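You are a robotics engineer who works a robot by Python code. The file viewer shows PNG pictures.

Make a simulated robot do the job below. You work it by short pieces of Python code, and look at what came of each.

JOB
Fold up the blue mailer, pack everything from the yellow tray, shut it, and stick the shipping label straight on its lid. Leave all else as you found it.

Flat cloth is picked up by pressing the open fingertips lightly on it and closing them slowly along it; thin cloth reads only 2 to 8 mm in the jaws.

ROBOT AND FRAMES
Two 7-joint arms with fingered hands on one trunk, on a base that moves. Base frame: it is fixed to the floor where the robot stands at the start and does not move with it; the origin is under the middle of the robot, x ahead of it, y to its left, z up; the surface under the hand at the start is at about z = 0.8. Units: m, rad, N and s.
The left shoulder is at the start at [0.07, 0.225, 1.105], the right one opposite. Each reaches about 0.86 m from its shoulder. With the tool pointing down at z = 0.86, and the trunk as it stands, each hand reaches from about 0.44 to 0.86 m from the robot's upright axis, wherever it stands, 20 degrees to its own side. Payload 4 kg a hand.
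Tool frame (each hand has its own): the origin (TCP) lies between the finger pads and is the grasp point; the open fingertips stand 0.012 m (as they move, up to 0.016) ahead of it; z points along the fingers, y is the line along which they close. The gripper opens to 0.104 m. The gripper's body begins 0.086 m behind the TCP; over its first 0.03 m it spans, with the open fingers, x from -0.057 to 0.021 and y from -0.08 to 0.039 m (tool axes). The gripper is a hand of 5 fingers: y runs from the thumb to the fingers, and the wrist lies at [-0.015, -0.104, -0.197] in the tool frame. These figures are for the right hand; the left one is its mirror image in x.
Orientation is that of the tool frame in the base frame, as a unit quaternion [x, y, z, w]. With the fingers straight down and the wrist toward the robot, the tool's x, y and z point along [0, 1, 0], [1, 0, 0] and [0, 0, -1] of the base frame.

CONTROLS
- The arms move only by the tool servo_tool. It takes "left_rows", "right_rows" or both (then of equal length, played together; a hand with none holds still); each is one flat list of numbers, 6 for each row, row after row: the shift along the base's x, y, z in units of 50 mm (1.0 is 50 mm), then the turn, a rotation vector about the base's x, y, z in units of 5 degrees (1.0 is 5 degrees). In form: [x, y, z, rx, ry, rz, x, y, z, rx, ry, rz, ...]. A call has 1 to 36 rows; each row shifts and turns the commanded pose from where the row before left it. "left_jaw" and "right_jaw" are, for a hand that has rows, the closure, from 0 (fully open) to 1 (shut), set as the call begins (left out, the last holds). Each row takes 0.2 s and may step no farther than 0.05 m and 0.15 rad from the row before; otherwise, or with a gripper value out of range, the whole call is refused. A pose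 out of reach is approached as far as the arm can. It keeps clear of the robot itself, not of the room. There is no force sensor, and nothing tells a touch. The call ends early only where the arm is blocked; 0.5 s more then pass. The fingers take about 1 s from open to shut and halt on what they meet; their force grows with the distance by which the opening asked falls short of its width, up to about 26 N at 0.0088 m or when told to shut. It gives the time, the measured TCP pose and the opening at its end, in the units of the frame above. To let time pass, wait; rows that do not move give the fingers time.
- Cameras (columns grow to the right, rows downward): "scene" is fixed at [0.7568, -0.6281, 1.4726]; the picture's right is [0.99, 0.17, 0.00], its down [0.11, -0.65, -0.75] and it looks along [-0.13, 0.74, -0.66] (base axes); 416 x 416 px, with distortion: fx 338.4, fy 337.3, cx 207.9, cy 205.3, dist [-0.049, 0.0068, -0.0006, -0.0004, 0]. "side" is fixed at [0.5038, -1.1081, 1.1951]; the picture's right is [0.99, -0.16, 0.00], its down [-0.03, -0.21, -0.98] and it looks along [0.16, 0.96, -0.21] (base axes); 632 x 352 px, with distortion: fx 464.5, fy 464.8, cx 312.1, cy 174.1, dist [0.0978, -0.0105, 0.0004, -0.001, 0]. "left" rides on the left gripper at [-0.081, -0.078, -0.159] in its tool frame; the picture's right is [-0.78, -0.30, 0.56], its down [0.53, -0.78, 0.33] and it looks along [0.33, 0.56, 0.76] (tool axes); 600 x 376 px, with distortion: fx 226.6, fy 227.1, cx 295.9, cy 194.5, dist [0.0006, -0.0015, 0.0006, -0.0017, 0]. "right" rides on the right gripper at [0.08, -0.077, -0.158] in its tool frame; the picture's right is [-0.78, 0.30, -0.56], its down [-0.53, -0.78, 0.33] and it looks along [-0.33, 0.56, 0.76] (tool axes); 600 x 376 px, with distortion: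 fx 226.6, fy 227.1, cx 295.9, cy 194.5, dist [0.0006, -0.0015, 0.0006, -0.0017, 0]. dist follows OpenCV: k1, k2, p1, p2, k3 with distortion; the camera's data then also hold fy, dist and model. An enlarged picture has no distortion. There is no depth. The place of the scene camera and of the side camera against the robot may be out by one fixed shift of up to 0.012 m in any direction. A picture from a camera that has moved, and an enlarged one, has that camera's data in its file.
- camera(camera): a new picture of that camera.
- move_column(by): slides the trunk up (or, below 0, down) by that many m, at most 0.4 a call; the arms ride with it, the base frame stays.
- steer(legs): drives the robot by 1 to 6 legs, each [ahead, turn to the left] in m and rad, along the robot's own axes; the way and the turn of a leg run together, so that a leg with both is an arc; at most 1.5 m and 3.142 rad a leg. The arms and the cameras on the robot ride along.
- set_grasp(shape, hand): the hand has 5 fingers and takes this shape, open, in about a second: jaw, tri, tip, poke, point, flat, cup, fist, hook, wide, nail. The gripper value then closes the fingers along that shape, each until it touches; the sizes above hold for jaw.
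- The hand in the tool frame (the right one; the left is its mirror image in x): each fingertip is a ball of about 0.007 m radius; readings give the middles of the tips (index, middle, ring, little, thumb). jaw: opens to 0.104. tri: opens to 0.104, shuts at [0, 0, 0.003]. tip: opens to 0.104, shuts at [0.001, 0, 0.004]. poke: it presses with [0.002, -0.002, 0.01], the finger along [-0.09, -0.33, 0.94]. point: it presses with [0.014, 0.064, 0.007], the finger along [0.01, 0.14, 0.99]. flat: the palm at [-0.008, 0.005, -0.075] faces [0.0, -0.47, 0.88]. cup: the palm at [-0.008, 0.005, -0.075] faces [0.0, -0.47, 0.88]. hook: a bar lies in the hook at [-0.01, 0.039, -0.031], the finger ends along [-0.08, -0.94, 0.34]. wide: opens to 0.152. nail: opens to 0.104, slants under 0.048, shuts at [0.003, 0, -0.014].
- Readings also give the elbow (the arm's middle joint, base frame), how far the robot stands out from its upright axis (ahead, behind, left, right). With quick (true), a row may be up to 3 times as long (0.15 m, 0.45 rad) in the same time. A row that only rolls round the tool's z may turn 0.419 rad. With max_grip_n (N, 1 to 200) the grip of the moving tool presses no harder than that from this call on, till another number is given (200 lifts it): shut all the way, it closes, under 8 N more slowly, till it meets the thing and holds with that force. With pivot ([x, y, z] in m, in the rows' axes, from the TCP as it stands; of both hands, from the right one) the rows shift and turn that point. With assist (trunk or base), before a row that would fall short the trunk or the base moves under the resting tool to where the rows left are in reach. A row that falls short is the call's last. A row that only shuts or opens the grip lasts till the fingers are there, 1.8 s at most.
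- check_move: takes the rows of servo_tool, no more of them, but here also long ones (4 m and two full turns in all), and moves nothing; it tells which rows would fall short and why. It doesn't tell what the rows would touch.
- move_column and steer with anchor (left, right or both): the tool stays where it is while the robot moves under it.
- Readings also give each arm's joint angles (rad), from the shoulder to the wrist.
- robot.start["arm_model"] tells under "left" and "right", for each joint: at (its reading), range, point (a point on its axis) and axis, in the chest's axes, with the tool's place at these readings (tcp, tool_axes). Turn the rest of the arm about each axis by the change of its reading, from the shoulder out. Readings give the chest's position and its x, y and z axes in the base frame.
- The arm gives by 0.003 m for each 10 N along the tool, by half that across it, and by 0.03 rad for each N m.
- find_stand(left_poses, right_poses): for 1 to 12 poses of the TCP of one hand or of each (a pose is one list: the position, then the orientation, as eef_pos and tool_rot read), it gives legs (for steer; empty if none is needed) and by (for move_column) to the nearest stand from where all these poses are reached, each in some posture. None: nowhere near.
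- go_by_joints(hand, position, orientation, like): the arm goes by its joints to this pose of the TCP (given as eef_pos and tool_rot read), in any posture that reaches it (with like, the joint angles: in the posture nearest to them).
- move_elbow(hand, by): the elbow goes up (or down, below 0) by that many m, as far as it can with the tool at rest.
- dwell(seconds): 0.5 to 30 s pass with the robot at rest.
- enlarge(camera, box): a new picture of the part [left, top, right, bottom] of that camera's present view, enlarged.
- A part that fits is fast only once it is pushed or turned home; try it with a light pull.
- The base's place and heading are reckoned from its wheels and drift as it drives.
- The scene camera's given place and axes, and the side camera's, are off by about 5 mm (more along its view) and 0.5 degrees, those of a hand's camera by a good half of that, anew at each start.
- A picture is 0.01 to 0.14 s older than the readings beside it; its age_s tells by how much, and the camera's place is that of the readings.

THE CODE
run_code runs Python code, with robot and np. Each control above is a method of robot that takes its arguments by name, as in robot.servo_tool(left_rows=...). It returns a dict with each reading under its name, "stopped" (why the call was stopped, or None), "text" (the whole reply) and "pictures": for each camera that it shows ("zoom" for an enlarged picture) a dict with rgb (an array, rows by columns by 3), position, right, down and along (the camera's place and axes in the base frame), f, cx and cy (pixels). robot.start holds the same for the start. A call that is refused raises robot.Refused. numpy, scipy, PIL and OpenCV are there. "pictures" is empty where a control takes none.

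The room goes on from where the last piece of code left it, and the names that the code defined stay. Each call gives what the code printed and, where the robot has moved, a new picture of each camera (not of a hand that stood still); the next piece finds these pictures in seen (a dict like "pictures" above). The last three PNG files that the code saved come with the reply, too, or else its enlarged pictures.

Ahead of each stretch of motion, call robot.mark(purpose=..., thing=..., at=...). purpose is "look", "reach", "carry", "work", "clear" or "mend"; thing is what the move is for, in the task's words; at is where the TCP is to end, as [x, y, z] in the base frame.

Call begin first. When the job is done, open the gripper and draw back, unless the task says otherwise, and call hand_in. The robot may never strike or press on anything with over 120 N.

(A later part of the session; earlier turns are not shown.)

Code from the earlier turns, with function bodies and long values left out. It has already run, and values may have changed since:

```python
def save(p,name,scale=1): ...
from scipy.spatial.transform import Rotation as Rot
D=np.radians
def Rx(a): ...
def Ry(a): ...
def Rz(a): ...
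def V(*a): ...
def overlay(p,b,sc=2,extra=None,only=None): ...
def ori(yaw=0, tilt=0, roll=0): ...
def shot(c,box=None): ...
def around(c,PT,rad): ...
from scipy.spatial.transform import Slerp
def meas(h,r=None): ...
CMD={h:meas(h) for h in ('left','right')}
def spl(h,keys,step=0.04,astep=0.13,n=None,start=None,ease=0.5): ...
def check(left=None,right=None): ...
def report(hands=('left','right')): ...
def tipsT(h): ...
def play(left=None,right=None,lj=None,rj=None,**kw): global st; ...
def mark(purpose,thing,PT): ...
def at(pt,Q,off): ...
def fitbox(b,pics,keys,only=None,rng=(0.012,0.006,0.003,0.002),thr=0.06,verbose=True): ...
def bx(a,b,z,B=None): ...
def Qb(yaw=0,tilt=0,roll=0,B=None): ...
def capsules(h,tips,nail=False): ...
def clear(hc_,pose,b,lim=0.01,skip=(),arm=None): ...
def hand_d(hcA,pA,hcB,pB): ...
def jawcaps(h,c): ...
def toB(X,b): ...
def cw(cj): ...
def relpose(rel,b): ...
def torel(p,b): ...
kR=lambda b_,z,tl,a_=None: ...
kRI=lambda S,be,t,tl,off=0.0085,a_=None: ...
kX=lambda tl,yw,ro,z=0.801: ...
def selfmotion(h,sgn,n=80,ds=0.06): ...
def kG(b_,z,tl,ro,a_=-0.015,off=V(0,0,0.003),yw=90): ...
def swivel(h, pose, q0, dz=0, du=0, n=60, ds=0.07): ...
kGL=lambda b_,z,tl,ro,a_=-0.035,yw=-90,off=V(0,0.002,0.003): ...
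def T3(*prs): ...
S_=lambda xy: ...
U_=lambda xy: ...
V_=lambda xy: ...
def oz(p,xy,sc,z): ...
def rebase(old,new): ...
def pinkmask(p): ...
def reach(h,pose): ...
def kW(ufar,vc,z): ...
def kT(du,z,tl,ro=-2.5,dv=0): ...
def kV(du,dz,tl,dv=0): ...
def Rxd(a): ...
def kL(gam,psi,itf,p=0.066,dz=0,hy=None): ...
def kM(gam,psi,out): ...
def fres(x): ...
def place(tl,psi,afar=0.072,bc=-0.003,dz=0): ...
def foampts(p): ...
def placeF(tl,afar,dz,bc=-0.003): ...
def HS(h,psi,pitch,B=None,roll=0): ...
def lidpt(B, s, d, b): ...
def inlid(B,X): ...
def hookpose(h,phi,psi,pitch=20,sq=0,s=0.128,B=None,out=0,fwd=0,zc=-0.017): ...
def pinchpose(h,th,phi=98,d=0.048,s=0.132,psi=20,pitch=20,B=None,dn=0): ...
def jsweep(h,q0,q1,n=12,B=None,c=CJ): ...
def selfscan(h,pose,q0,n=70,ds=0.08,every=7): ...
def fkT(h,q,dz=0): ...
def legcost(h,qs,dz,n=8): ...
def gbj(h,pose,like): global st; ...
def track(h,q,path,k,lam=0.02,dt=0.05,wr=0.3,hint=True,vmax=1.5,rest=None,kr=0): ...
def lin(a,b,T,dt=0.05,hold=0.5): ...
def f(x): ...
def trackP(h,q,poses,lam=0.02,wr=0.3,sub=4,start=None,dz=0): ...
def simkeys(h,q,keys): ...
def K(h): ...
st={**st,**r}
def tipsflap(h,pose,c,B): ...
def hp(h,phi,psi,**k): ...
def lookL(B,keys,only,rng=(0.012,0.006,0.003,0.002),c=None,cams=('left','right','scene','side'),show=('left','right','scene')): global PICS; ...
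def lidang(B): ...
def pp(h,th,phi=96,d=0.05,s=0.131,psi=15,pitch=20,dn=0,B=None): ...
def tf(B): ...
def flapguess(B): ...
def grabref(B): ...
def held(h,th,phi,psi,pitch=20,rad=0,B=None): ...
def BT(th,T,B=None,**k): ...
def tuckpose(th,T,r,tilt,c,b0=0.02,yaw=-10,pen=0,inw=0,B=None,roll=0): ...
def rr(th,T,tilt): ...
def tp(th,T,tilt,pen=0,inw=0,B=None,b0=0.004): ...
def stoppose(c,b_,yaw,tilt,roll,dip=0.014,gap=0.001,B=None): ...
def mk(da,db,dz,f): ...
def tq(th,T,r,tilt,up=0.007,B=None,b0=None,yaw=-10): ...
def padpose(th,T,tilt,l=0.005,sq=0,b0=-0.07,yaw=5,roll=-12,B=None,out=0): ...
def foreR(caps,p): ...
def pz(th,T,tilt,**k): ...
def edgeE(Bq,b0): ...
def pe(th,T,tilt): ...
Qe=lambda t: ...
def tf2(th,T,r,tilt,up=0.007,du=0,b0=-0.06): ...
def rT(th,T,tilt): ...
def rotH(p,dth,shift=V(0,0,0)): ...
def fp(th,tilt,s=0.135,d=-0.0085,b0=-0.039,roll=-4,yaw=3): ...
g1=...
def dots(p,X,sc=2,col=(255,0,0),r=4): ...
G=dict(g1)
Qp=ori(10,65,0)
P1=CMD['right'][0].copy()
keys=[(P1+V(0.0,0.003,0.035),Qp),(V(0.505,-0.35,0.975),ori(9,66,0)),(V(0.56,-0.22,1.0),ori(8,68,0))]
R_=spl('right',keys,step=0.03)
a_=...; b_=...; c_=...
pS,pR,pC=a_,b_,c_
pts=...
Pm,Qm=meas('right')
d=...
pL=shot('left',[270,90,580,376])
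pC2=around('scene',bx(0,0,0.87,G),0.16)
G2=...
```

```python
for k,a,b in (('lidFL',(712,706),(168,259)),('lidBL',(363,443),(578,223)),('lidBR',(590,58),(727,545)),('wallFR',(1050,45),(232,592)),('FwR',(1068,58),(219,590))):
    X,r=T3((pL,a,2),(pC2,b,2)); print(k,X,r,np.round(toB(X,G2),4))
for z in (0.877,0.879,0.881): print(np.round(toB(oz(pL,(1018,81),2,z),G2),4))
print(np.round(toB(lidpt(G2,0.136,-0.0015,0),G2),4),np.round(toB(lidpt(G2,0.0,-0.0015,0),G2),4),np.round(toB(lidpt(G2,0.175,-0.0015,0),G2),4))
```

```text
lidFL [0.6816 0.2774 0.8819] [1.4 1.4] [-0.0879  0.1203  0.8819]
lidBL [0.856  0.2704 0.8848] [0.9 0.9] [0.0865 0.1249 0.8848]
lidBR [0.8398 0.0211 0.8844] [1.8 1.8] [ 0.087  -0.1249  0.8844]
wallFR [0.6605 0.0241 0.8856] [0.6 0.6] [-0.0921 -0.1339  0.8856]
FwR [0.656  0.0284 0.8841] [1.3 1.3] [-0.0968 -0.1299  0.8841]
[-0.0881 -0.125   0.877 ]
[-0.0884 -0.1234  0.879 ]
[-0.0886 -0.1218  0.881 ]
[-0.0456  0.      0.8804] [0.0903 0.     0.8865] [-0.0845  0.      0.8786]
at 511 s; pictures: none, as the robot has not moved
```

```python
Bf=dict(G2); Bf['L']=92.0; Bf['yaw']=-3.85
def lidz(a): return 0.8824+0.03*a
nrm=lambda x: x/np.linalg.norm(x)
e_c=nrm(Qm.T@((pts['FL2'][0]-pts['FR2'][0])+(pts['FL'][0]-pts['FR'][0])))
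e_1=Qm.T@(pts['HR'][0]-pts['NR'][0]); e_1=nrm(e_1-(e_1@e_c)*e_c); e_n=np.cross(e_1,e_c)
Fc=Qm.T@((pts['FL'][0]+pts['FR'][0])/2-Pm)      # middle of the far edge, tool frame, as it hangs
print(e_c,e_1,e_n,Fc)
Lt=np.c_[e_1,e_c,e_n]
def Qlab(th,yaw=0,roll=0): return Rz(D(Bf['yaw']+yaw))@Rx(D(roll))@Ry(D(th))@Lt.T
Qh=Qlab(27); Hov=at(bx(0.056,0,lidz(0.057)+0.010,Bf),Qh,Fc)
print(np.round(toB(Hov[0],Bf),4),np.round(Qh,3))
R_=spl('right',[(V(0.66,-0.02,1.0),Slerp([0,1],Rot.from_matrix([CMD['right'][1],Qh]))(0.6).as_matrix()),(Hov[0]+V(-0.008,-0.025,0.022),Qh),Hov],step=0.04)
Lpre=(bx(0.04,0.075,0.96,Bf),Qb(-35,4,0,Bf))
L_=spl('left',[Lpre],n=len(R_))
hRt=capsules('right',st['right_fingertips']); hLs=jawcaps('left',0.93)
for r,l in zip(R_,L_): print(np.round(r[0],3),'far edge',np.round(toB(r[0]+r[1]@Fc,Bf),3),clear(hRt,r,Bf,0.01),hand_d(hLs,l,hRt,r))
check(L_,R_)
```

```text
[0.98341379 0.02350653 0.17984651] [-0.17672021 -0.0990477   0.97926479] [-0.0408325   0.994805    0.09325079] [-0.01887285 -0.02797722  0.09454277]
[-0.0236  0.0022  0.9552] [[-0.11   0.364  0.925]
 [ 0.993 -0.001  0.118]
 [ 0.044  0.931 -0.361]]
[ 0.573 -0.194  1.   ] far edge [-0.085 -0.36   0.939] [] cam/idx0 414
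[ 0.588 -0.166  1.   ] far edge [-0.072 -0.331  0.939] [] cam/idx0 383
[ 0.604 -0.134  1.   ] far edge [-0.058 -0.298  0.939] [] cam/idx0 348
[ 0.621 -0.1    1.   ] far edge [-0.044 -0.263  0.939] [] cam/idx0 312
[ 0.638 -0.065  1.   ] far edge [-0.029 -0.227  0.939] [] cam/idx0 275
[ 0.655 -0.03   1.   ] far edge [-0.014 -0.19   0.939] [] cam/idx0 238
[0.673 0.006 0.999] far edge [ 0.001 -0.153  0.938] [] cam/idx0 201
[0.691 0.043 0.996] far edge [ 0.017 -0.116  0.935] [] cam/idx0 165
[0.707 0.077 0.991] far edge [ 0.031 -0.08   0.93 ] [] cam/idx0 132
[0.721 0.108 0.984] far edge [ 0.043 -0.048  0.923] [] cam/idx0 107
[0.731 0.135 0.975] far edge [ 0.051 -0.021  0.914] [] idx1/idx2 86
[0.738 0.155 0.955] far edge [ 0.056 -0.     0.894] [] idx2/idx2 70
check(12 rows): every row is in reach
at 511 s; pictures: scene, side
```

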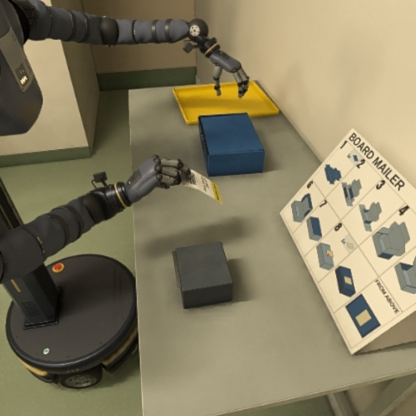

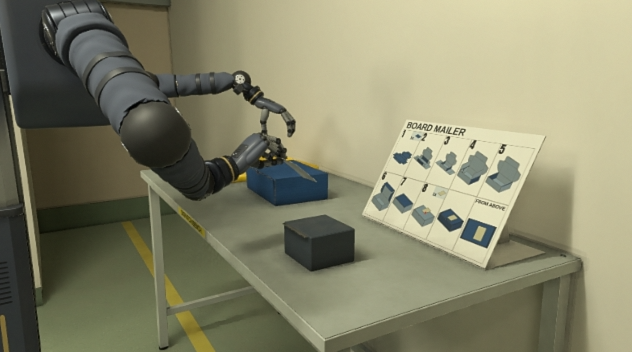

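```python
Hov=at(bx(0.056,0,lidz(0.057)+0.013,Bf),Qh,Fc)
pin=V(-0.0005,-0.001,0.003)
Lay=at(bx(-0.035,0.002,lidz(-0.02)+0.021,Bf),Qlab(36),pin); print('lay',np.round(toB(Lay[0],Bf),4),reach('right',Lay),clear(hRt,Lay,Bf,0.012))
R_=spl('right',[(V(0.66,-0.02,1.0),Slerp([0,1],Rot.from_matrix([CMD['right'][1],Qh]))(0.6).as_matrix()),(Hov[0]+V(-0.008,-0.03,0.018),Qh),Hov],step=0.04,ease=1.0)
L_=spl('left',[Lpre],n=len(R_))
if check(L_,R_):
    mark('carry','shipping label',Hov[0]); play(L_,R_,lj=cw(0.93)); report()
    c0=bx(0.01,0,0.91,Bf)
    a_=around('side',c0,0.075); save(a_,'a.png',2)
    b_=shot('left',[280,90,600,376]); save(b_,'b.png',2)
    c_=around('scene',c0,0.14); save(c_,'c.png',2)
```

```text
lay [-0.0371  0.002   0.9052] every row is in reach ['L/th2 8']
check(14 rows): every row is in reach
t 514.6 stopped None chest z 1.2586
  left T [0.806  0.2228 0.96  ] err mm [-0.3 -0.9  0. ] rot deg [-0.3 -0.2  0.1] gap 0.005 q [1.141, 0.581, -1.065, 1.025, 1.417, -0.925, -0.435] elb [0.42 0.39 1.15]
    tips tool [[-0.0053, 0.0105, 0.0041], [0.0104, 0.011, 0.0035], [0.0281, 0.0118, -0.0001], [0.0426, 0.0136, -0.0122], [0.0005, -0.0104, 0.0033]]
  right T [0.7374 0.1577 0.9602] err mm [-0.5  2.4  2. ] rot deg [ 0.4 -0.9  0.1] gap 0.0003 q [0.757, -0.171, -1.445, 0.918, -1.255, -1.192, 2.058] elb [ 0.39 -0.15  1.02]
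    tips tool [[0.0085, 0.0045, 0.0034], [-0.0098, 0.0029, 0.0032], [-0.0256, -0.005, -0.0643], [-0.0365, -0.0062, -0.071], [-0.0003, -0.0063, 0.0011]]
at 515 s; pictures: scene, right, left, side, a.png, b.png, c.png
```

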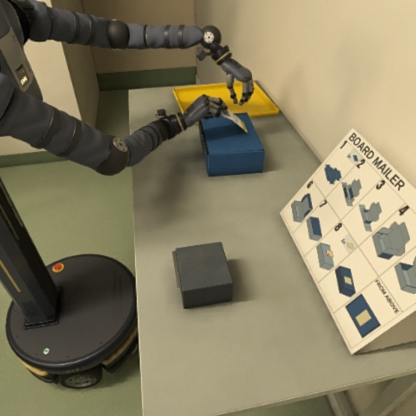

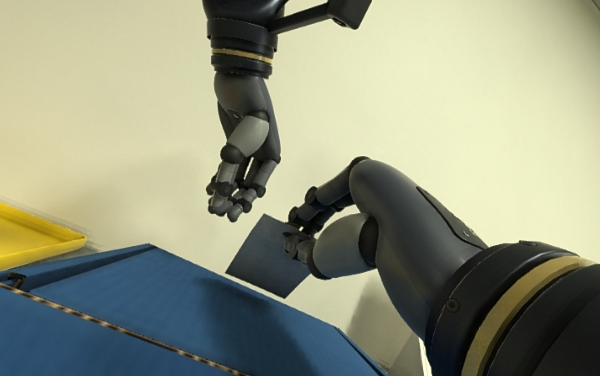

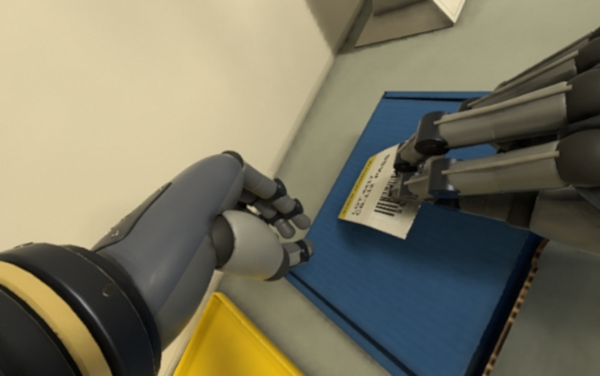

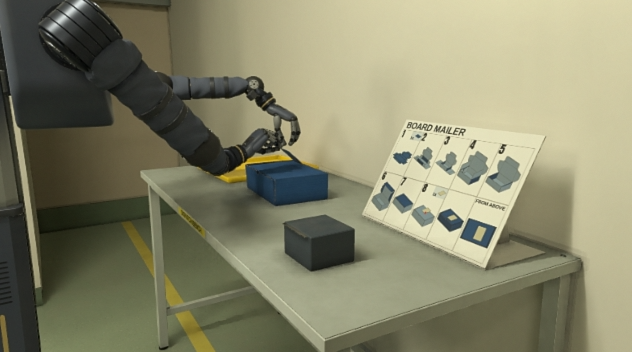

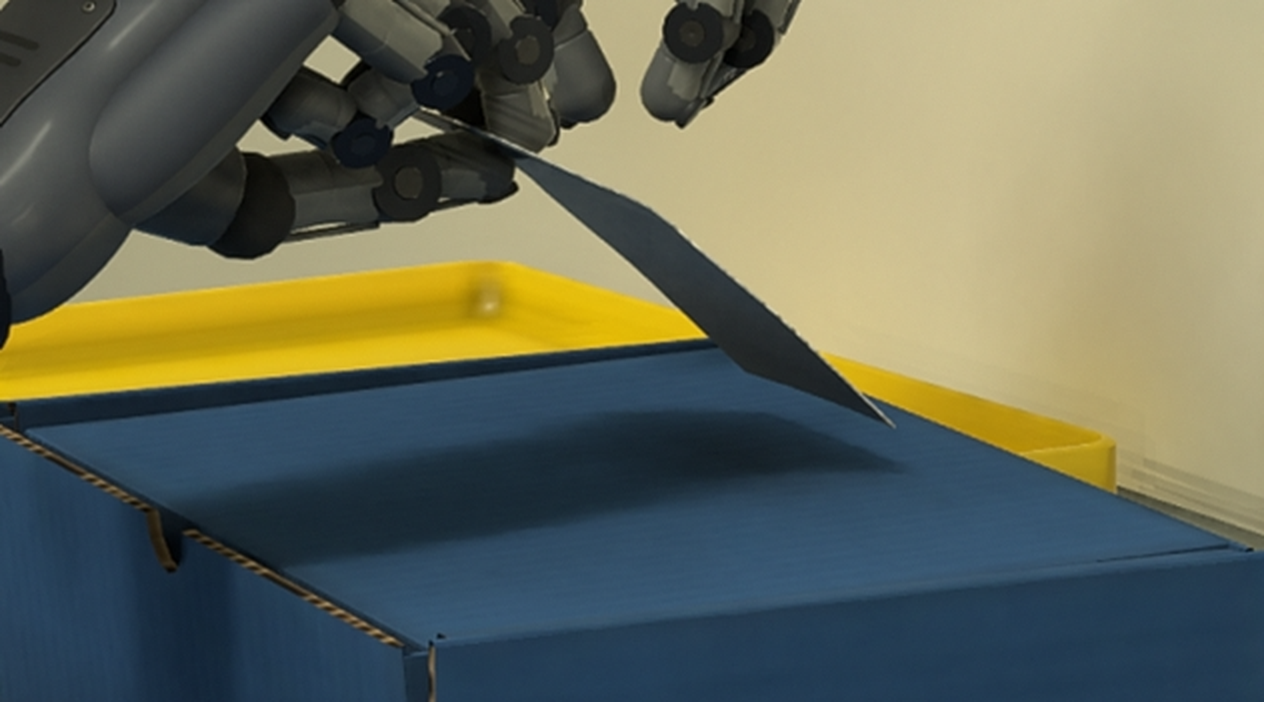

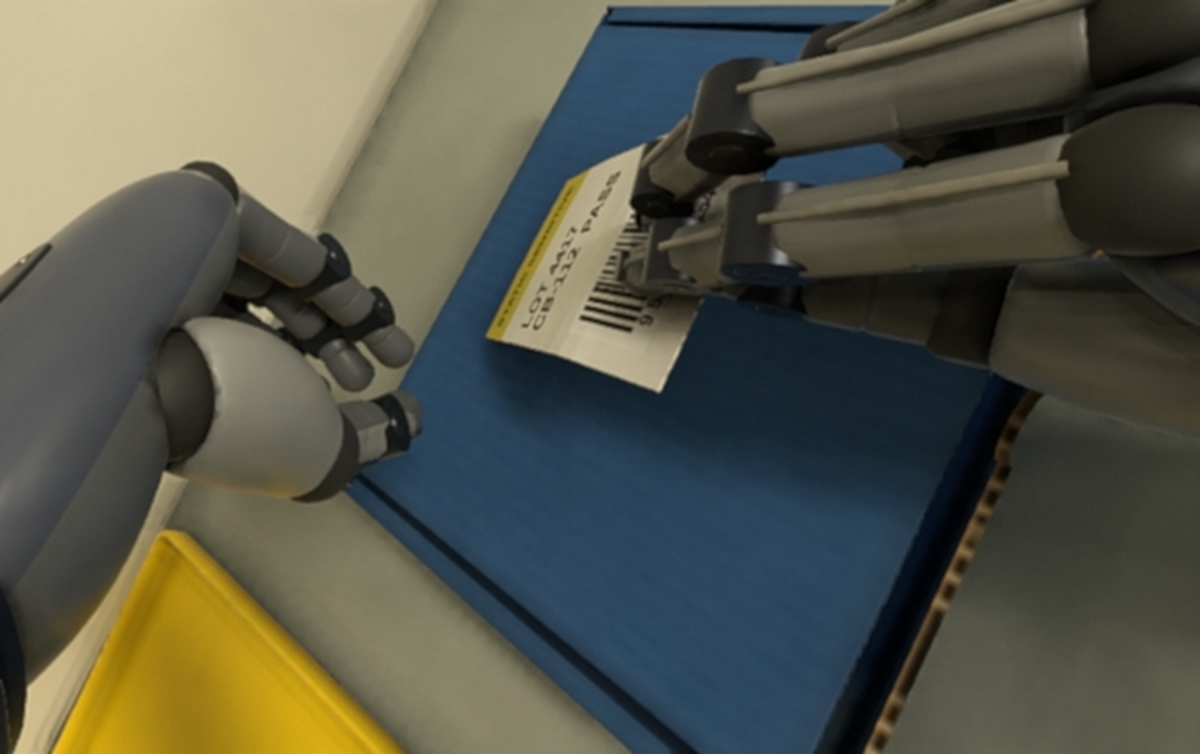

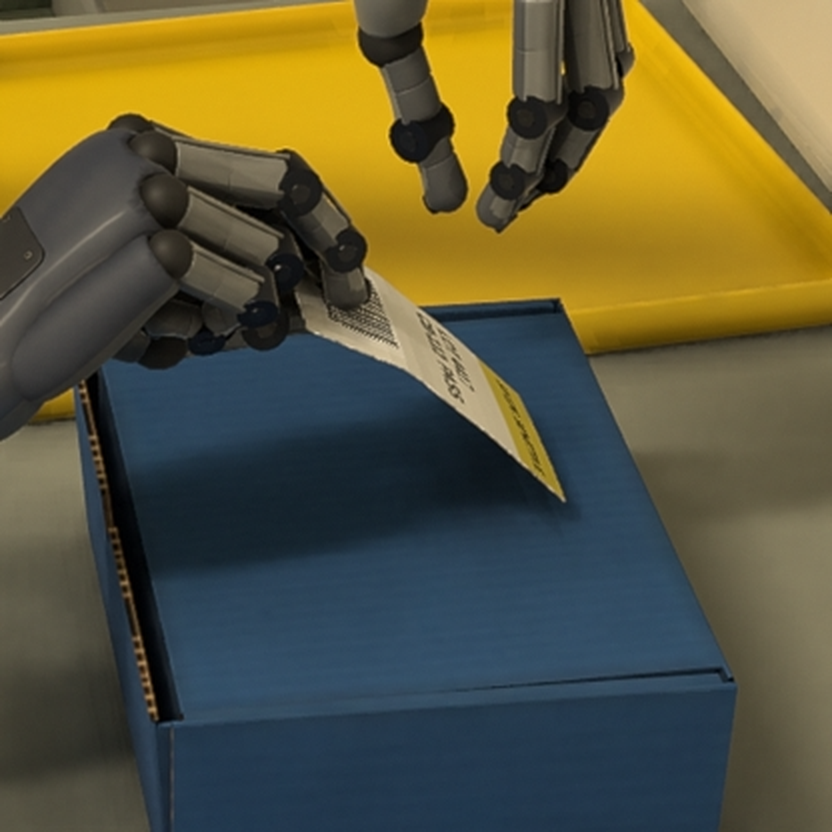

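```python
pS,pL,pC=a_,b_,c_
for k,obs in (('FL',((pS,(746,371),2),(pL,(487,338),2),(pC,(511,382),2))),('FR',((pS,(895,428),2),(pC,(566,503),2))),('FR3',((pS,(895,428),2),(pC,(566,503),2),(pL,(569,180),2))),('HR',((pS,(648,209),2),(pC,(410,371),2))),('NR',((pS,(493,137),2),(pC,(306,329),2))),
              ('lidBR',((pL,(606,25),2),(pC,(724,669),2))),('lidBRs',((pS,(1229,543),2),(pC,(724,669),2))),('lidFLs',((pS,(27,430),2),(pC,(104,365),2)))):
    X,r=T3(*obs); print(k,r,np.round(toB(X,Bf),4))
for z in (0.962,0.966,0.97): print('NL',np.round(toB(oz(pL,(661,392),2,z),Bf),4))
pR=shot('right',[200,190,340,310]); save(pR,'a.png',2)
```

```text
FL [2.7 0.9 3. ] [0.0527 0.042  0.8981]
FR [0.1 0.1] [ 0.0554 -0.0338  0.8962]
FR3 [0.2 0.6 0.4] [ 0.0546 -0.0355  0.8968]
HR [0.1 0.1] [-2.000e-04 -3.150e-02  9.473e-01]
NR [0.2 0.2] [-0.0354 -0.0332  0.9651]
lidBR [1.5 1.5] [ 0.0871 -0.1254  0.8852]
lidBRs [0.3 0.3] [ 0.0885 -0.1237  0.8852]
lidFLs [2.1 2.1] [-0.0871  0.1129  0.8813]
NL [-0.036   0.0409  0.962 ]
NL [-0.0372  0.0416  0.966 ]
NL [-0.0383  0.0421  0.97  ]
at 515 s; pictures: a.png
```

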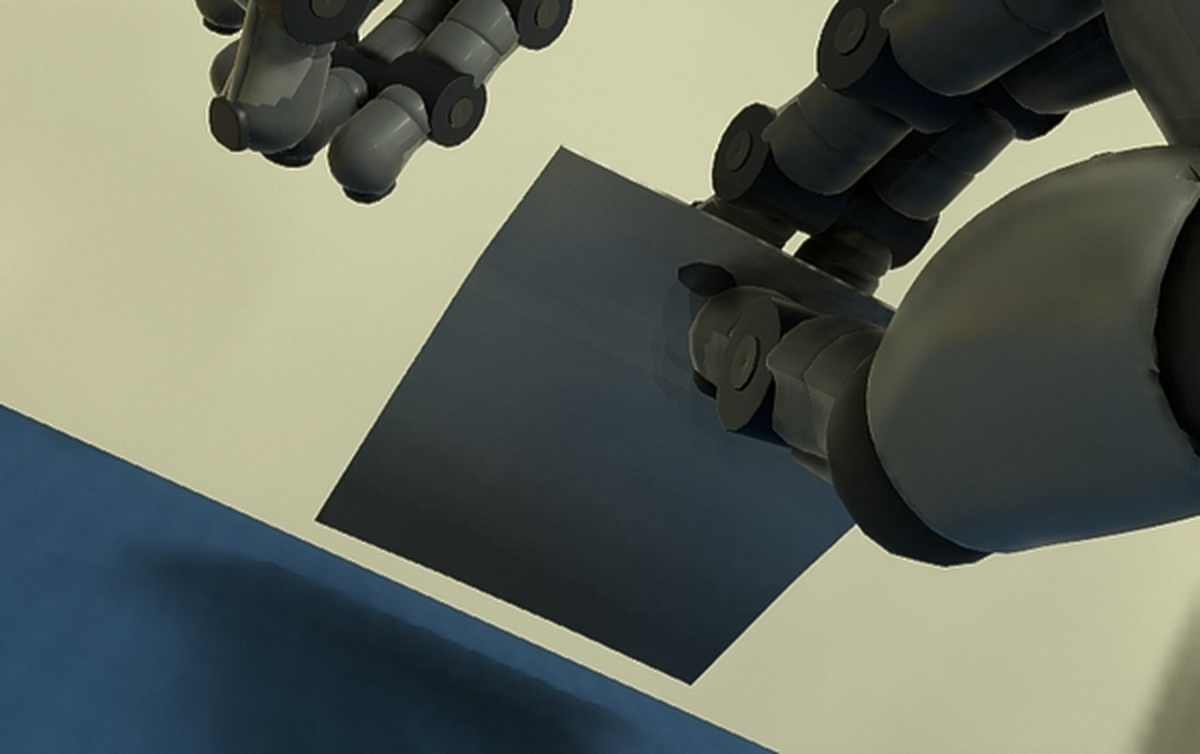

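```python
err=meas('right')[0]-CMD['right'][0]
pin_now=toB(meas('right')[0]+meas('right')[1]@pin,Bf); print('pinch now',np.round(pin_now,4))
b_p=pin_now[1]-0.004; far=V(0.0572,0,lidz(0.057))
keys=[]
for phi,r,th in ((39.5,0.0972,27),(33,0.0975,28.5),(26,0.0972,30.5),(19,0.0965,33),(12.5,0.0955,35)):
    p=bx(far[0]-r*np.cos(D(phi)),b_p,far[2]+r*np.sin(D(phi)),Bf)-err
    keys.append(at(p,Qlab(th,-0.3,-0.5),pin)); print(np.round(toB(p+err,Bf),4),clear(hRt,(keys[-1][0]+err,keys[-1][1]),Bf,0.012))
R_=spl('right',keys,n=10,ease=0.6)
if check(right=R_):
    mark('carry','shipping label',keys[-1][0]); play(right=R_); report(['right'])
    c0=bx(0.0,0,0.895,Bf)
    a_=around('side',c0,0.06); save(a_,'a.png',2)
    b_=shot('left',[280,90,600,376]); save(b_,'b.png',2)
    c_=around('scene',c0,0.14); save(c_,'c.png',2)
```

```text
pinch now [-0.0218  0.0046  0.9582]
[-1.780e-02  6.000e-04  9.459e-01] []
[-2.460e-02  6.000e-04  9.372e-01] []
[-3.020e-02  6.000e-04  9.267e-01] []
[-3.400e-02  6.000e-04  9.155e-01] []
[-3.600e-02  6.000e-04  9.048e-01] ['L/th2 10']
check(10 rows): every row is in reach
t 516.9 stopped None chest z 1.2587
  right T [0.7256 0.1534 0.9052] err mm [1.9 1.  0.1] rot deg [ 0.2 -0.9  0. ] gap 0.0002 q [0.723, -0.171, -1.484, 0.895, -1.136, -1.176, 2.058] elb [ 0.38 -0.15  1.02]
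    tips tool [[0.0085, 0.0045, 0.0034], [-0.0098, 0.0029, 0.0032], [-0.0256, -0.005, -0.0643], [-0.0365, -0.0062, -0.071], [-0.0003, -0.0063, 0.0011]]
at 517 s; pictures: scene, right, side, a.png, b.png, c.png
```

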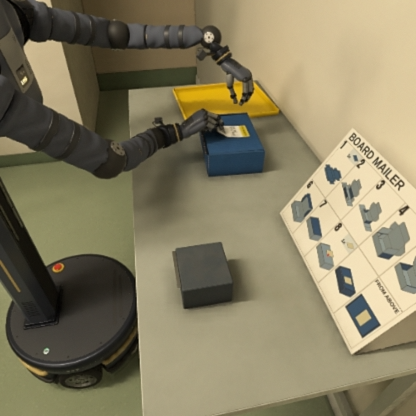

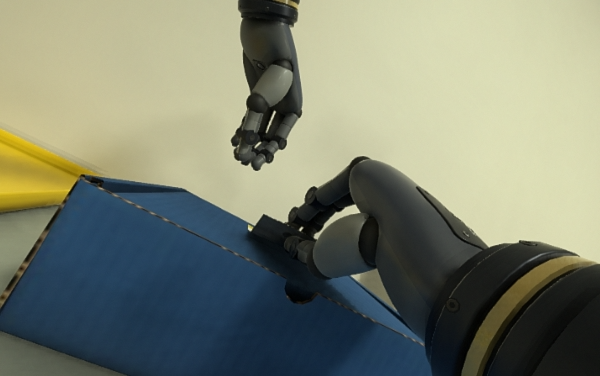

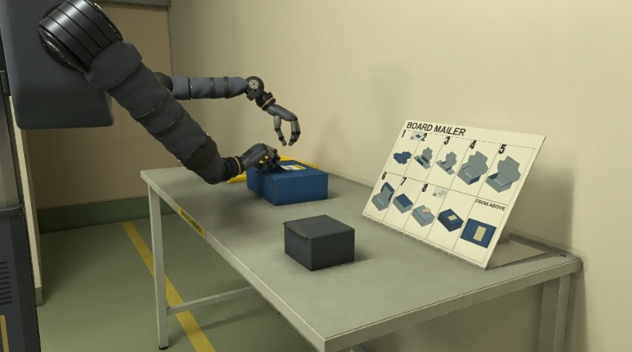

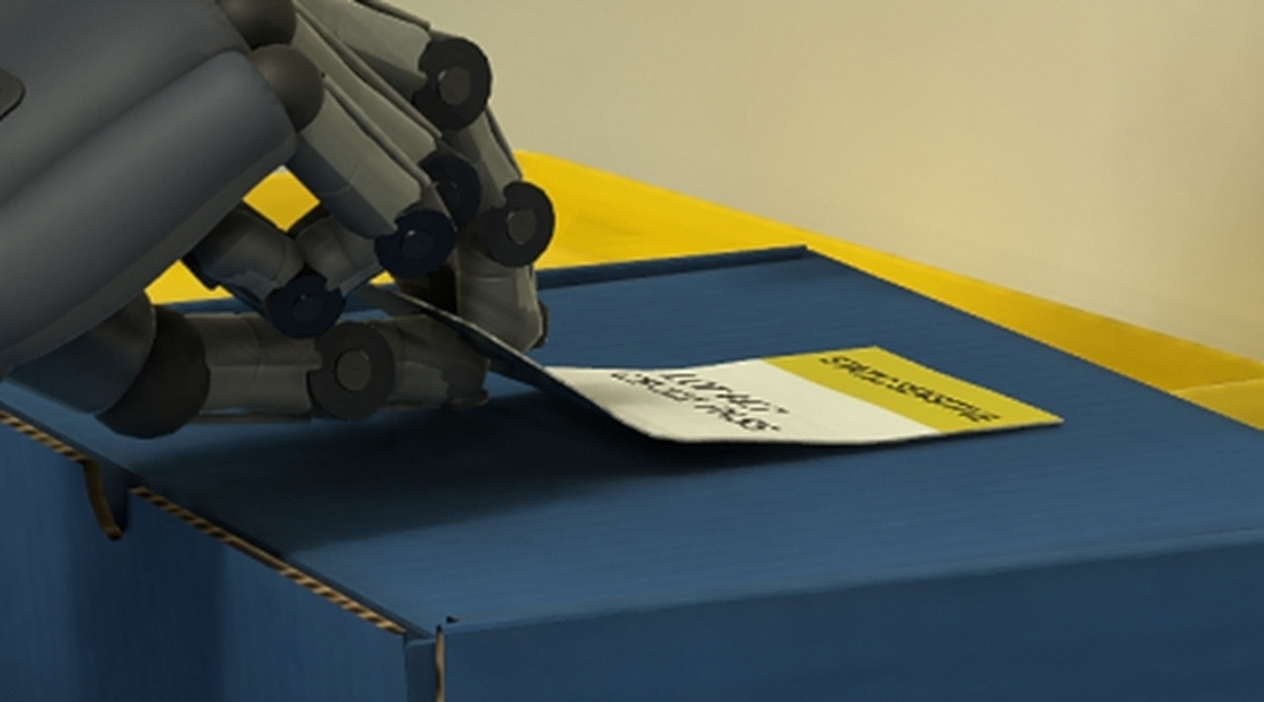

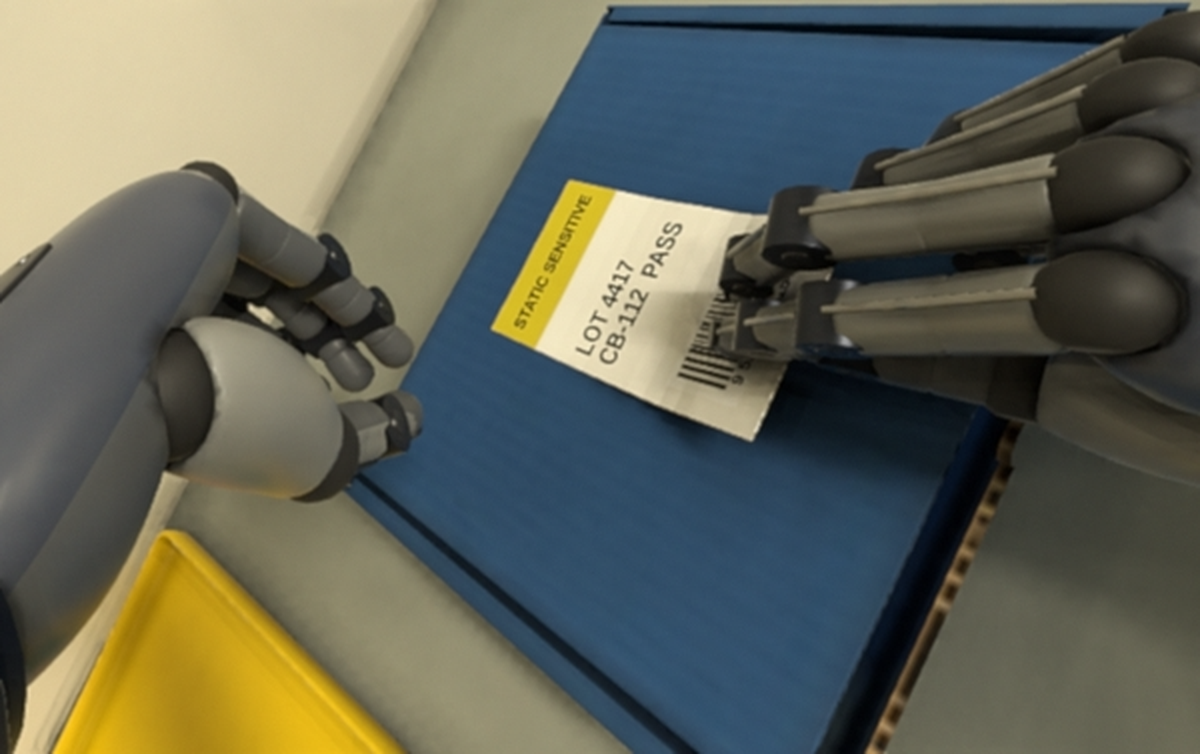

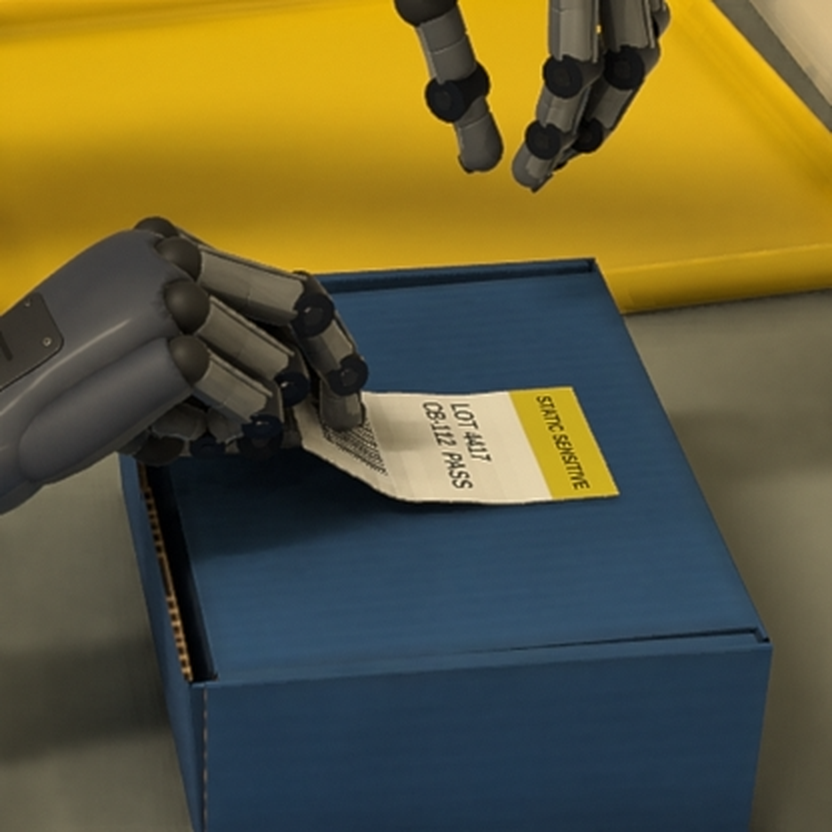

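```python
pS,pL,pC=a_,b_,c_
for k,obs in (('FL',((pS,(875,346),2),(pL,(491,329),2),(pC,(572,386),2))),('FR',((pS,(1063,421),2),(pL,(569,180),2),(pC,(619,494),2)))):
    X,r=T3(*obs); print(k,r,np.round(toB(X,Bf),4))
print('left cam',[np.round(toB(oz(pL,xy,2,0.885),Bf),4) for xy in ((491,329),(569,180),(606,25),(359,476))])
print('scene',[np.round(toB(oz(pC,xy,2,0.885),Bf),4) for xy in ((572,386),(619,494),(594,270),(757,629))])
Ltack=(bx(0.036,-0.002,lidz(0.04)+0.0104-0.002,Bf),Qb(-35,3,0,Bf))
hLs=capsules('left',st['left_fingertips']); Rm=meas('right')
print(hand_d(hLs,Ltack,hRt,Rm),hand_d(hLs,Ltack,capsules('right',np.array(st['right_fingertips'])+np.array([[0,0.01,0],[0,0.01,0],[0,0,0],[0,0,0],[0,-0.01,0]])),(Rm[0]+V(0,0,0.005),Rm[1])))
print(np.round([toB(Ltack[0]+Ltack[1]@np.array(t),Bf) for t in st['left_fingertips']],4)); print(reach('left',Ltack))
```

```text
FL [0.1 0.6 0.7] [0.0603 0.0364 0.886 ]
FR [0.4 0.3 0.6] [ 0.0609 -0.0397  0.8866]
left cam [array([0.0601, 0.0363, 0.885 ]), array([ 0.0616, -0.0406,  0.885 ]), array([ 0.0853, -0.1245,  0.885 ]), array([0.0842, 0.1237, 0.885 ])]
scene [array([0.0614, 0.0391, 0.885 ]), array([ 0.062 , -0.0359,  0.885 ]), array([0.0877, 0.125 , 0.885 ]), array([ 0.088 , -0.1235,  0.885 ])]
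th0/mid1 33 th0/mid1 26
[[ 4.170e-02 -1.250e-02  8.885e-01]
 [ 5.110e-02  1.000e-04  8.891e-01]
 [ 6.180e-02  1.430e-02  8.927e-01]
 [ 7.100e-02  2.550e-02  9.049e-01]
 [ 2.790e-02  4.300e-03  8.882e-01]]
every row is in reach
at 517 s; pictures: scene, side
```

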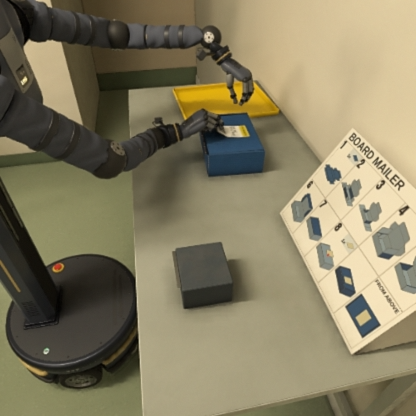

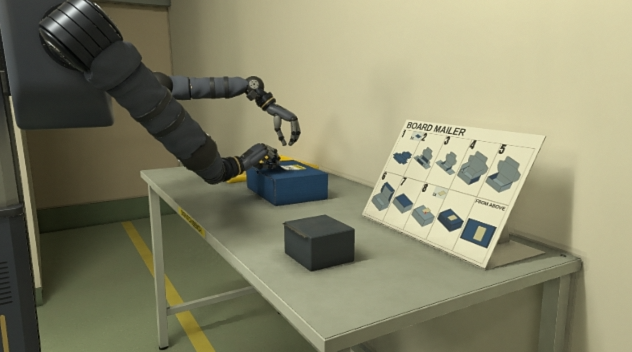

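```python
Ltack=(bx(0.039,-0.001,0.8925,Bf),Qb(-35,3,0,Bf))
L_=spl('left',[(bx(0.041,0.02,0.925,Bf),Ltack[1]),(Ltack[0]+V(0,0,0.008),Ltack[1])],step=0.025)+[(Ltack[0]+V(0,0,0.003),Ltack[1]),Ltack,Ltack]
for l in L_: print(np.round(toB(l[0],Bf),3),hand_d(hLs,l,hRt,Rm))
if check(left=L_):
    mark('work','shipping label',Ltack[0]); play(left=L_); report()
    print(np.round([toB(t,Bf) for t in tipsT('left')],4))
    c0=bx(0.0,0,0.895,Bf)
    a_=around('side',c0,0.06); save(a_,'a.png',2)
    c_=around('scene',c0,0.11); save(c_,'b.png',2)
```

```text
[0.041 0.059 0.953] th2/idx2 81
[0.041 0.041 0.942] th2/idx2 67
[0.041 0.024 0.929] th2/idx2 56
[0.04  0.01  0.914] th1/idx2 48
[ 0.039 -0.001  0.901] th0/mid1 39
[ 0.039 -0.001  0.896] th0/mid1 37
[ 0.039 -0.001  0.893] th0/mid1 36
[ 0.039 -0.001  0.893] th0/mid1 36
check(8 rows): every row is in reach
t 519.0 stopped None chest z 1.2585
  left T [0.7994 0.1484 0.8971] err mm [-0.8  0.5  4.6] rot deg [-0.3 -0.   0. ] gap 0.0084 q [1.086, 0.44, -1.152, 0.983, 1.302, -0.806, -0.305] elb [0.44 0.35 1.12]
    tips tool [[-0.0053, 0.0105, 0.0041], [0.0104, 0.011, 0.0035], [0.0281, 0.0118, -0.0001], [0.0426, 0.0136, -0.0122], [-0.0001, -0.0125, 0.0015]]
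  right T [0.7246 0.1528 0.9052] err mm [0.9 0.5 0.1] rot deg [ 0.3 -1.   0. ] gap 0.0002 q [0.723, -0.171, -1.484, 0.895, -1.136, -1.176, 2.059] elb [ 0.38 -0.15  1.02]
    tips tool [[0.0085, 0.0045, 0.0034], [-0.0098, 0.0029, 0.0032], [-0.0256, -0.005, -0.0643], [-0.0365, -0.0062, -0.071], [-0.0003, -0.0063, 0.0011]]
[[ 0.0439 -0.0111  0.8936]
 [ 0.0533  0.0015  0.8942]
 [ 0.064   0.0157  0.8978]
 [ 0.0732  0.027   0.9099]
 [ 0.028   0.0064  0.8949]]
at 519 s; pictures: scene, left, side, a.png, b.png
```

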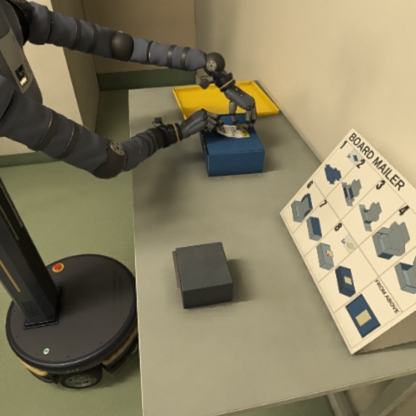

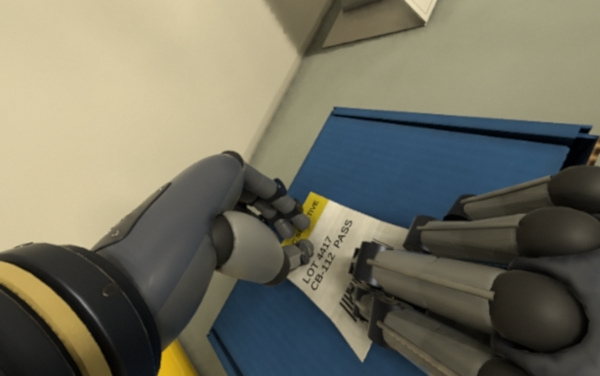

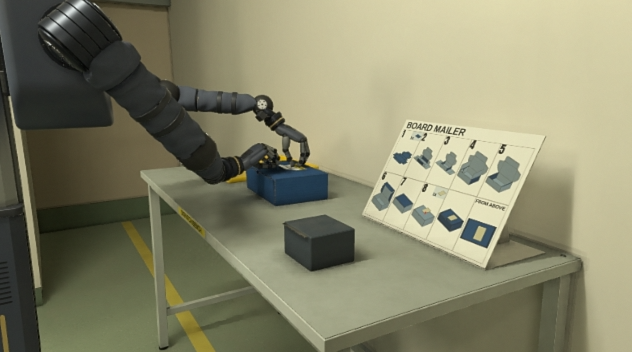

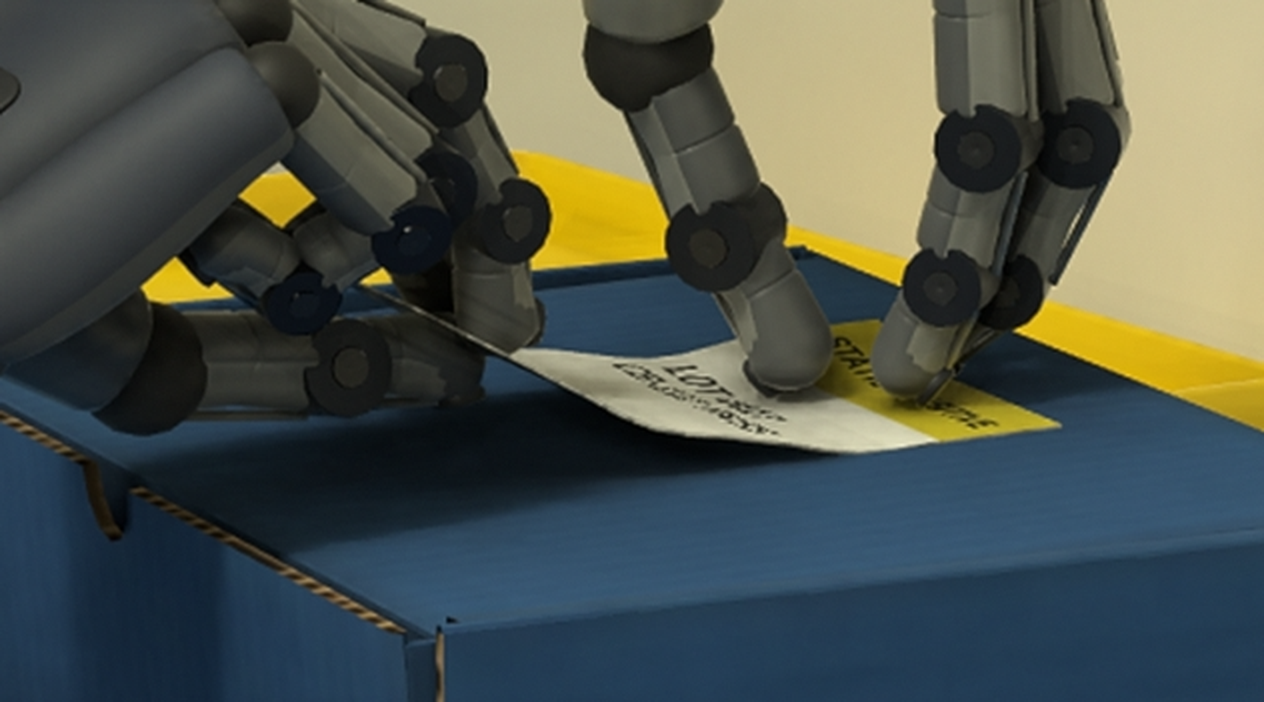

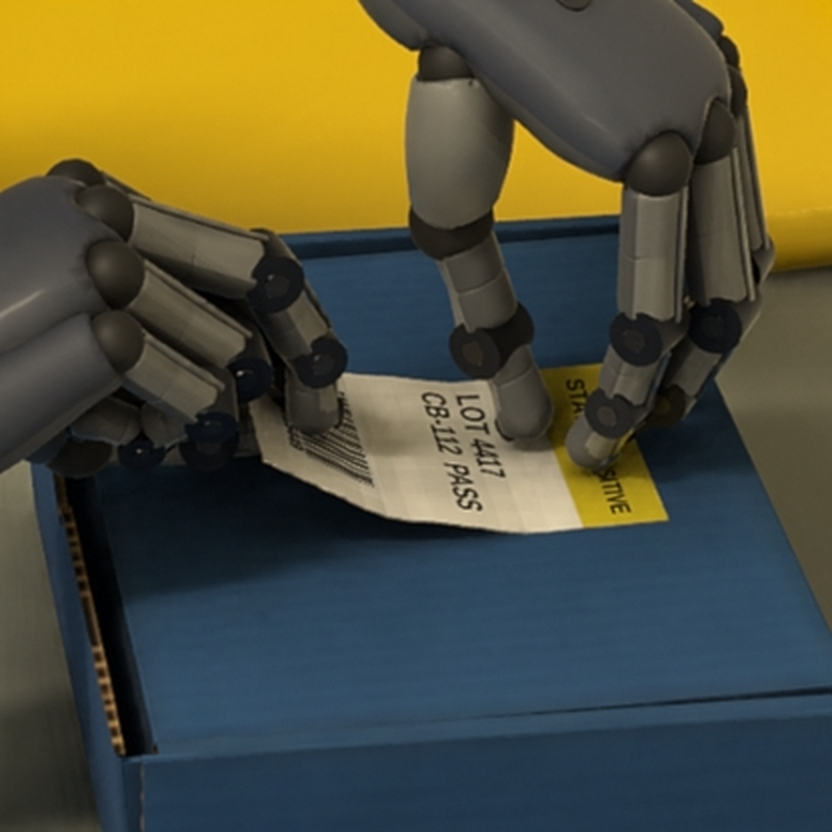

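```python
P2,Q2=CMD['right']; hd=Rz(D(Bf['yaw']+5))@V(1,0,0)
R_=[(P2+V(0,0,0.002),Q2),(P2+V(0,0,0.004),Q2),(P2+V(0,0,0.005)-0.004*hd,Q2),(P2+V(0,0,0.006)-0.013*hd,Q2),(P2+V(0,0,0.008)-0.026*hd,Q2),(P2+V(0,-0.002,0.014)-0.042*hd,Q2),(P2+V(0,-0.008,0.024)-0.058*hd,Q2)]
To=np.array(st['right_fingertips']); To[:2,1]=0.012; To[4,1]=-0.0135; hRo=capsules('right',To)
for r in R_: print(np.round(toB(r[0],Bf),3),clear(hRo,r,Bf,0.012))
if check(right=R_):
    mark('clear','shipping label',R_[-1][0]); play(right=R_,rj=0.90); report()
    c0=bx(-0.02,0,0.895,Bf)
    a_=around('side',c0,0.06); save(a_,'a.png',2)
    c_=around('scene',c0,0.12); save(c_,'b.png',2)
```

```text
[-0.038 -0.002  0.907] ['F/th0 7', 'F/th1 10', 'L/th1 3', 'L/th2 4', 'T/th1 9']
[-0.038 -0.002  0.909] ['F/th0 9', 'F/th1 12', 'L/th1 5', 'L/th2 6', 'T/th1 11']
[-0.042 -0.002  0.91 ] ['F/th0 11', 'F/th1 11', 'L/th1 6', 'L/th2 7', 'T/th1 10']
[-0.051 -0.003  0.911] ['F/th1 10', 'L/th1 8', 'L/th2 8', 'T/th1 9', 'T/th2 10']
[-0.063 -0.004  0.913] ['F/th1 8', 'F/th2 9', 'L/th2 10', 'L/th1 11', 'T/th1 11', 'T/th2 11']
[-0.079 -0.007  0.919] []
[-0.095 -0.015  0.929] []
check(7 rows): every row is in reach
t 521.6 stopped None chest z 1.2588
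  left T [0.8008 0.1475 0.8971] err mm [ 0.6 -0.4  4.6] rot deg [-0.4 -0.2  0. ] gap 0.0067 q [1.086, 0.436, -1.15, 0.979, 1.304, -0.803, -0.309] elb [0.44 0.35 1.12]
    tips tool [[-0.0065, 0.0092, 0.0042], [0.0104, 0.011, 0.0035], [0.0281, 0.0118, -0.0001], [0.0426, 0.0136, -0.0122], [-0.0006, -0.0099, 0.0031]]
  right T [0.6682 0.1449 0.9291] err mm [ 2.5  1.7 -0. ] rot deg [ 0.2 -0.9  0.2] gap 0.0089 q [0.663, -0.054, -1.504, 1.234, -1.11, -1.304, 1.868] elb [ 0.37 -0.18  1.  ]
    tips tool [[0.0076, 0.0083, 0.0042], [-0.0096, 0.009, 0.0027], [-0.0256, -0.005, -0.0643], [-0.0365, -0.0062, -0.071], [-0.0007, -0.0123, 0.0015]]
at 522 s; pictures: scene, right, side, a.png, b.png
```

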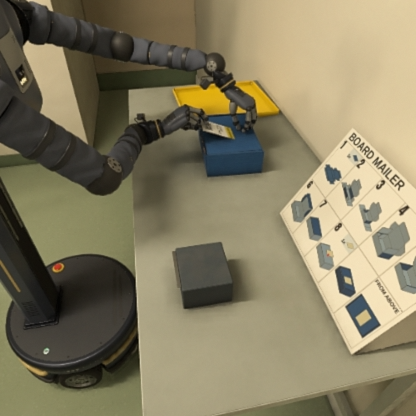

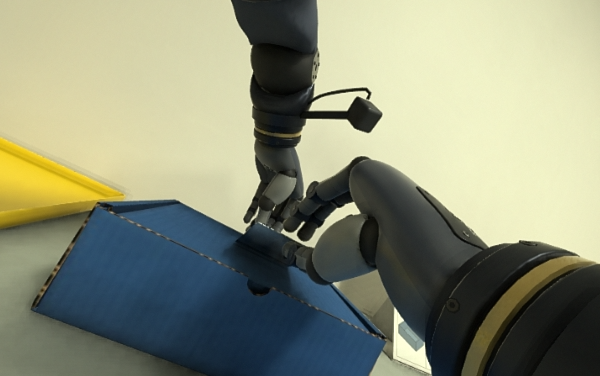

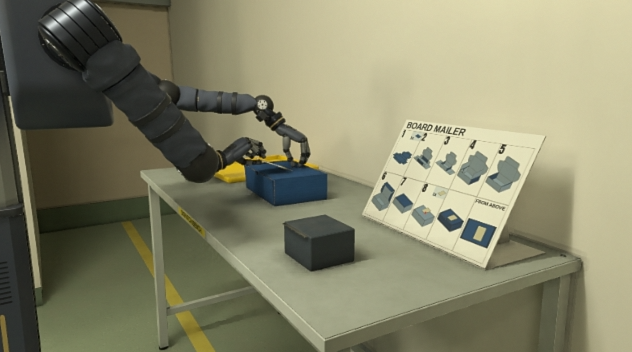

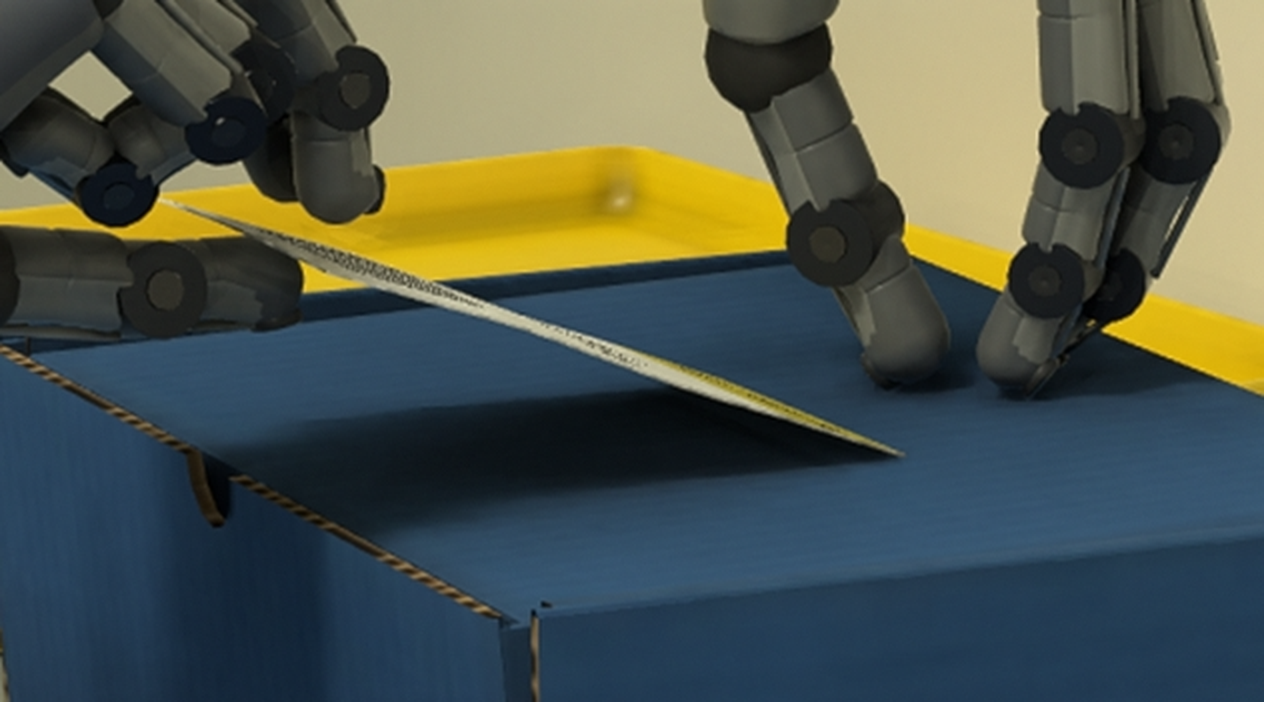

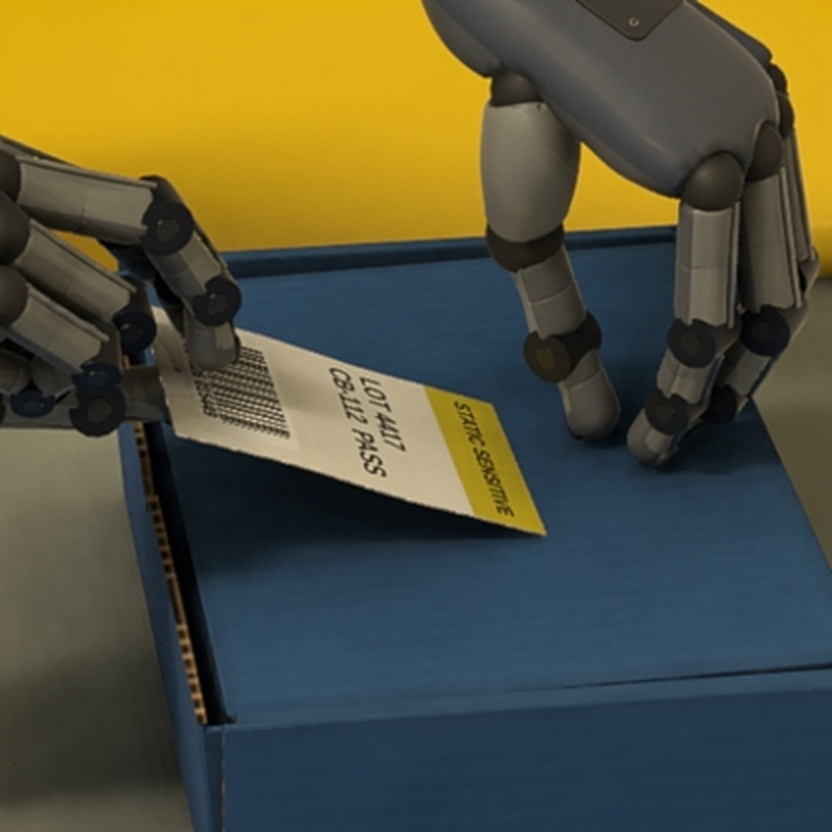

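```python
pS,pC=a_,c_
pR=shot('right',[225,185,345,295]); save(pR,'a.png',2)
pL=shot('left',[280,130,600,376]); save(pL,'b.png',2)
pS2=around('side',CMD['right'][0],0.03); save(pS2,'c.png',2)
for k,obs in (('FL',((pS,(645,353),2),(pC,(493,404),2))),('FR',((pS,(904,456),2),(pC,(546,536),2)))):
    X,r=T3(*obs); print(k,r,np.round(toB(X,Bf),4))
print(np.round([toB(t,Bf) for t in tipsT('right')],4))
```

```text
FL [7.2 7.2] [0.0028 0.0373 0.8843]
FR [0.1 0.1] [ 0.0092 -0.0473  0.8841]
[[-0.0862 -0.0045  0.9349]
 [-0.0842 -0.0216  0.9351]
 [-0.146  -0.0496  0.9535]
 [-0.1506 -0.0616  0.955 ]
 [-0.0969 -0.0136  0.9175]]
at 522 s; pictures: a.png, b.png, c.png
```

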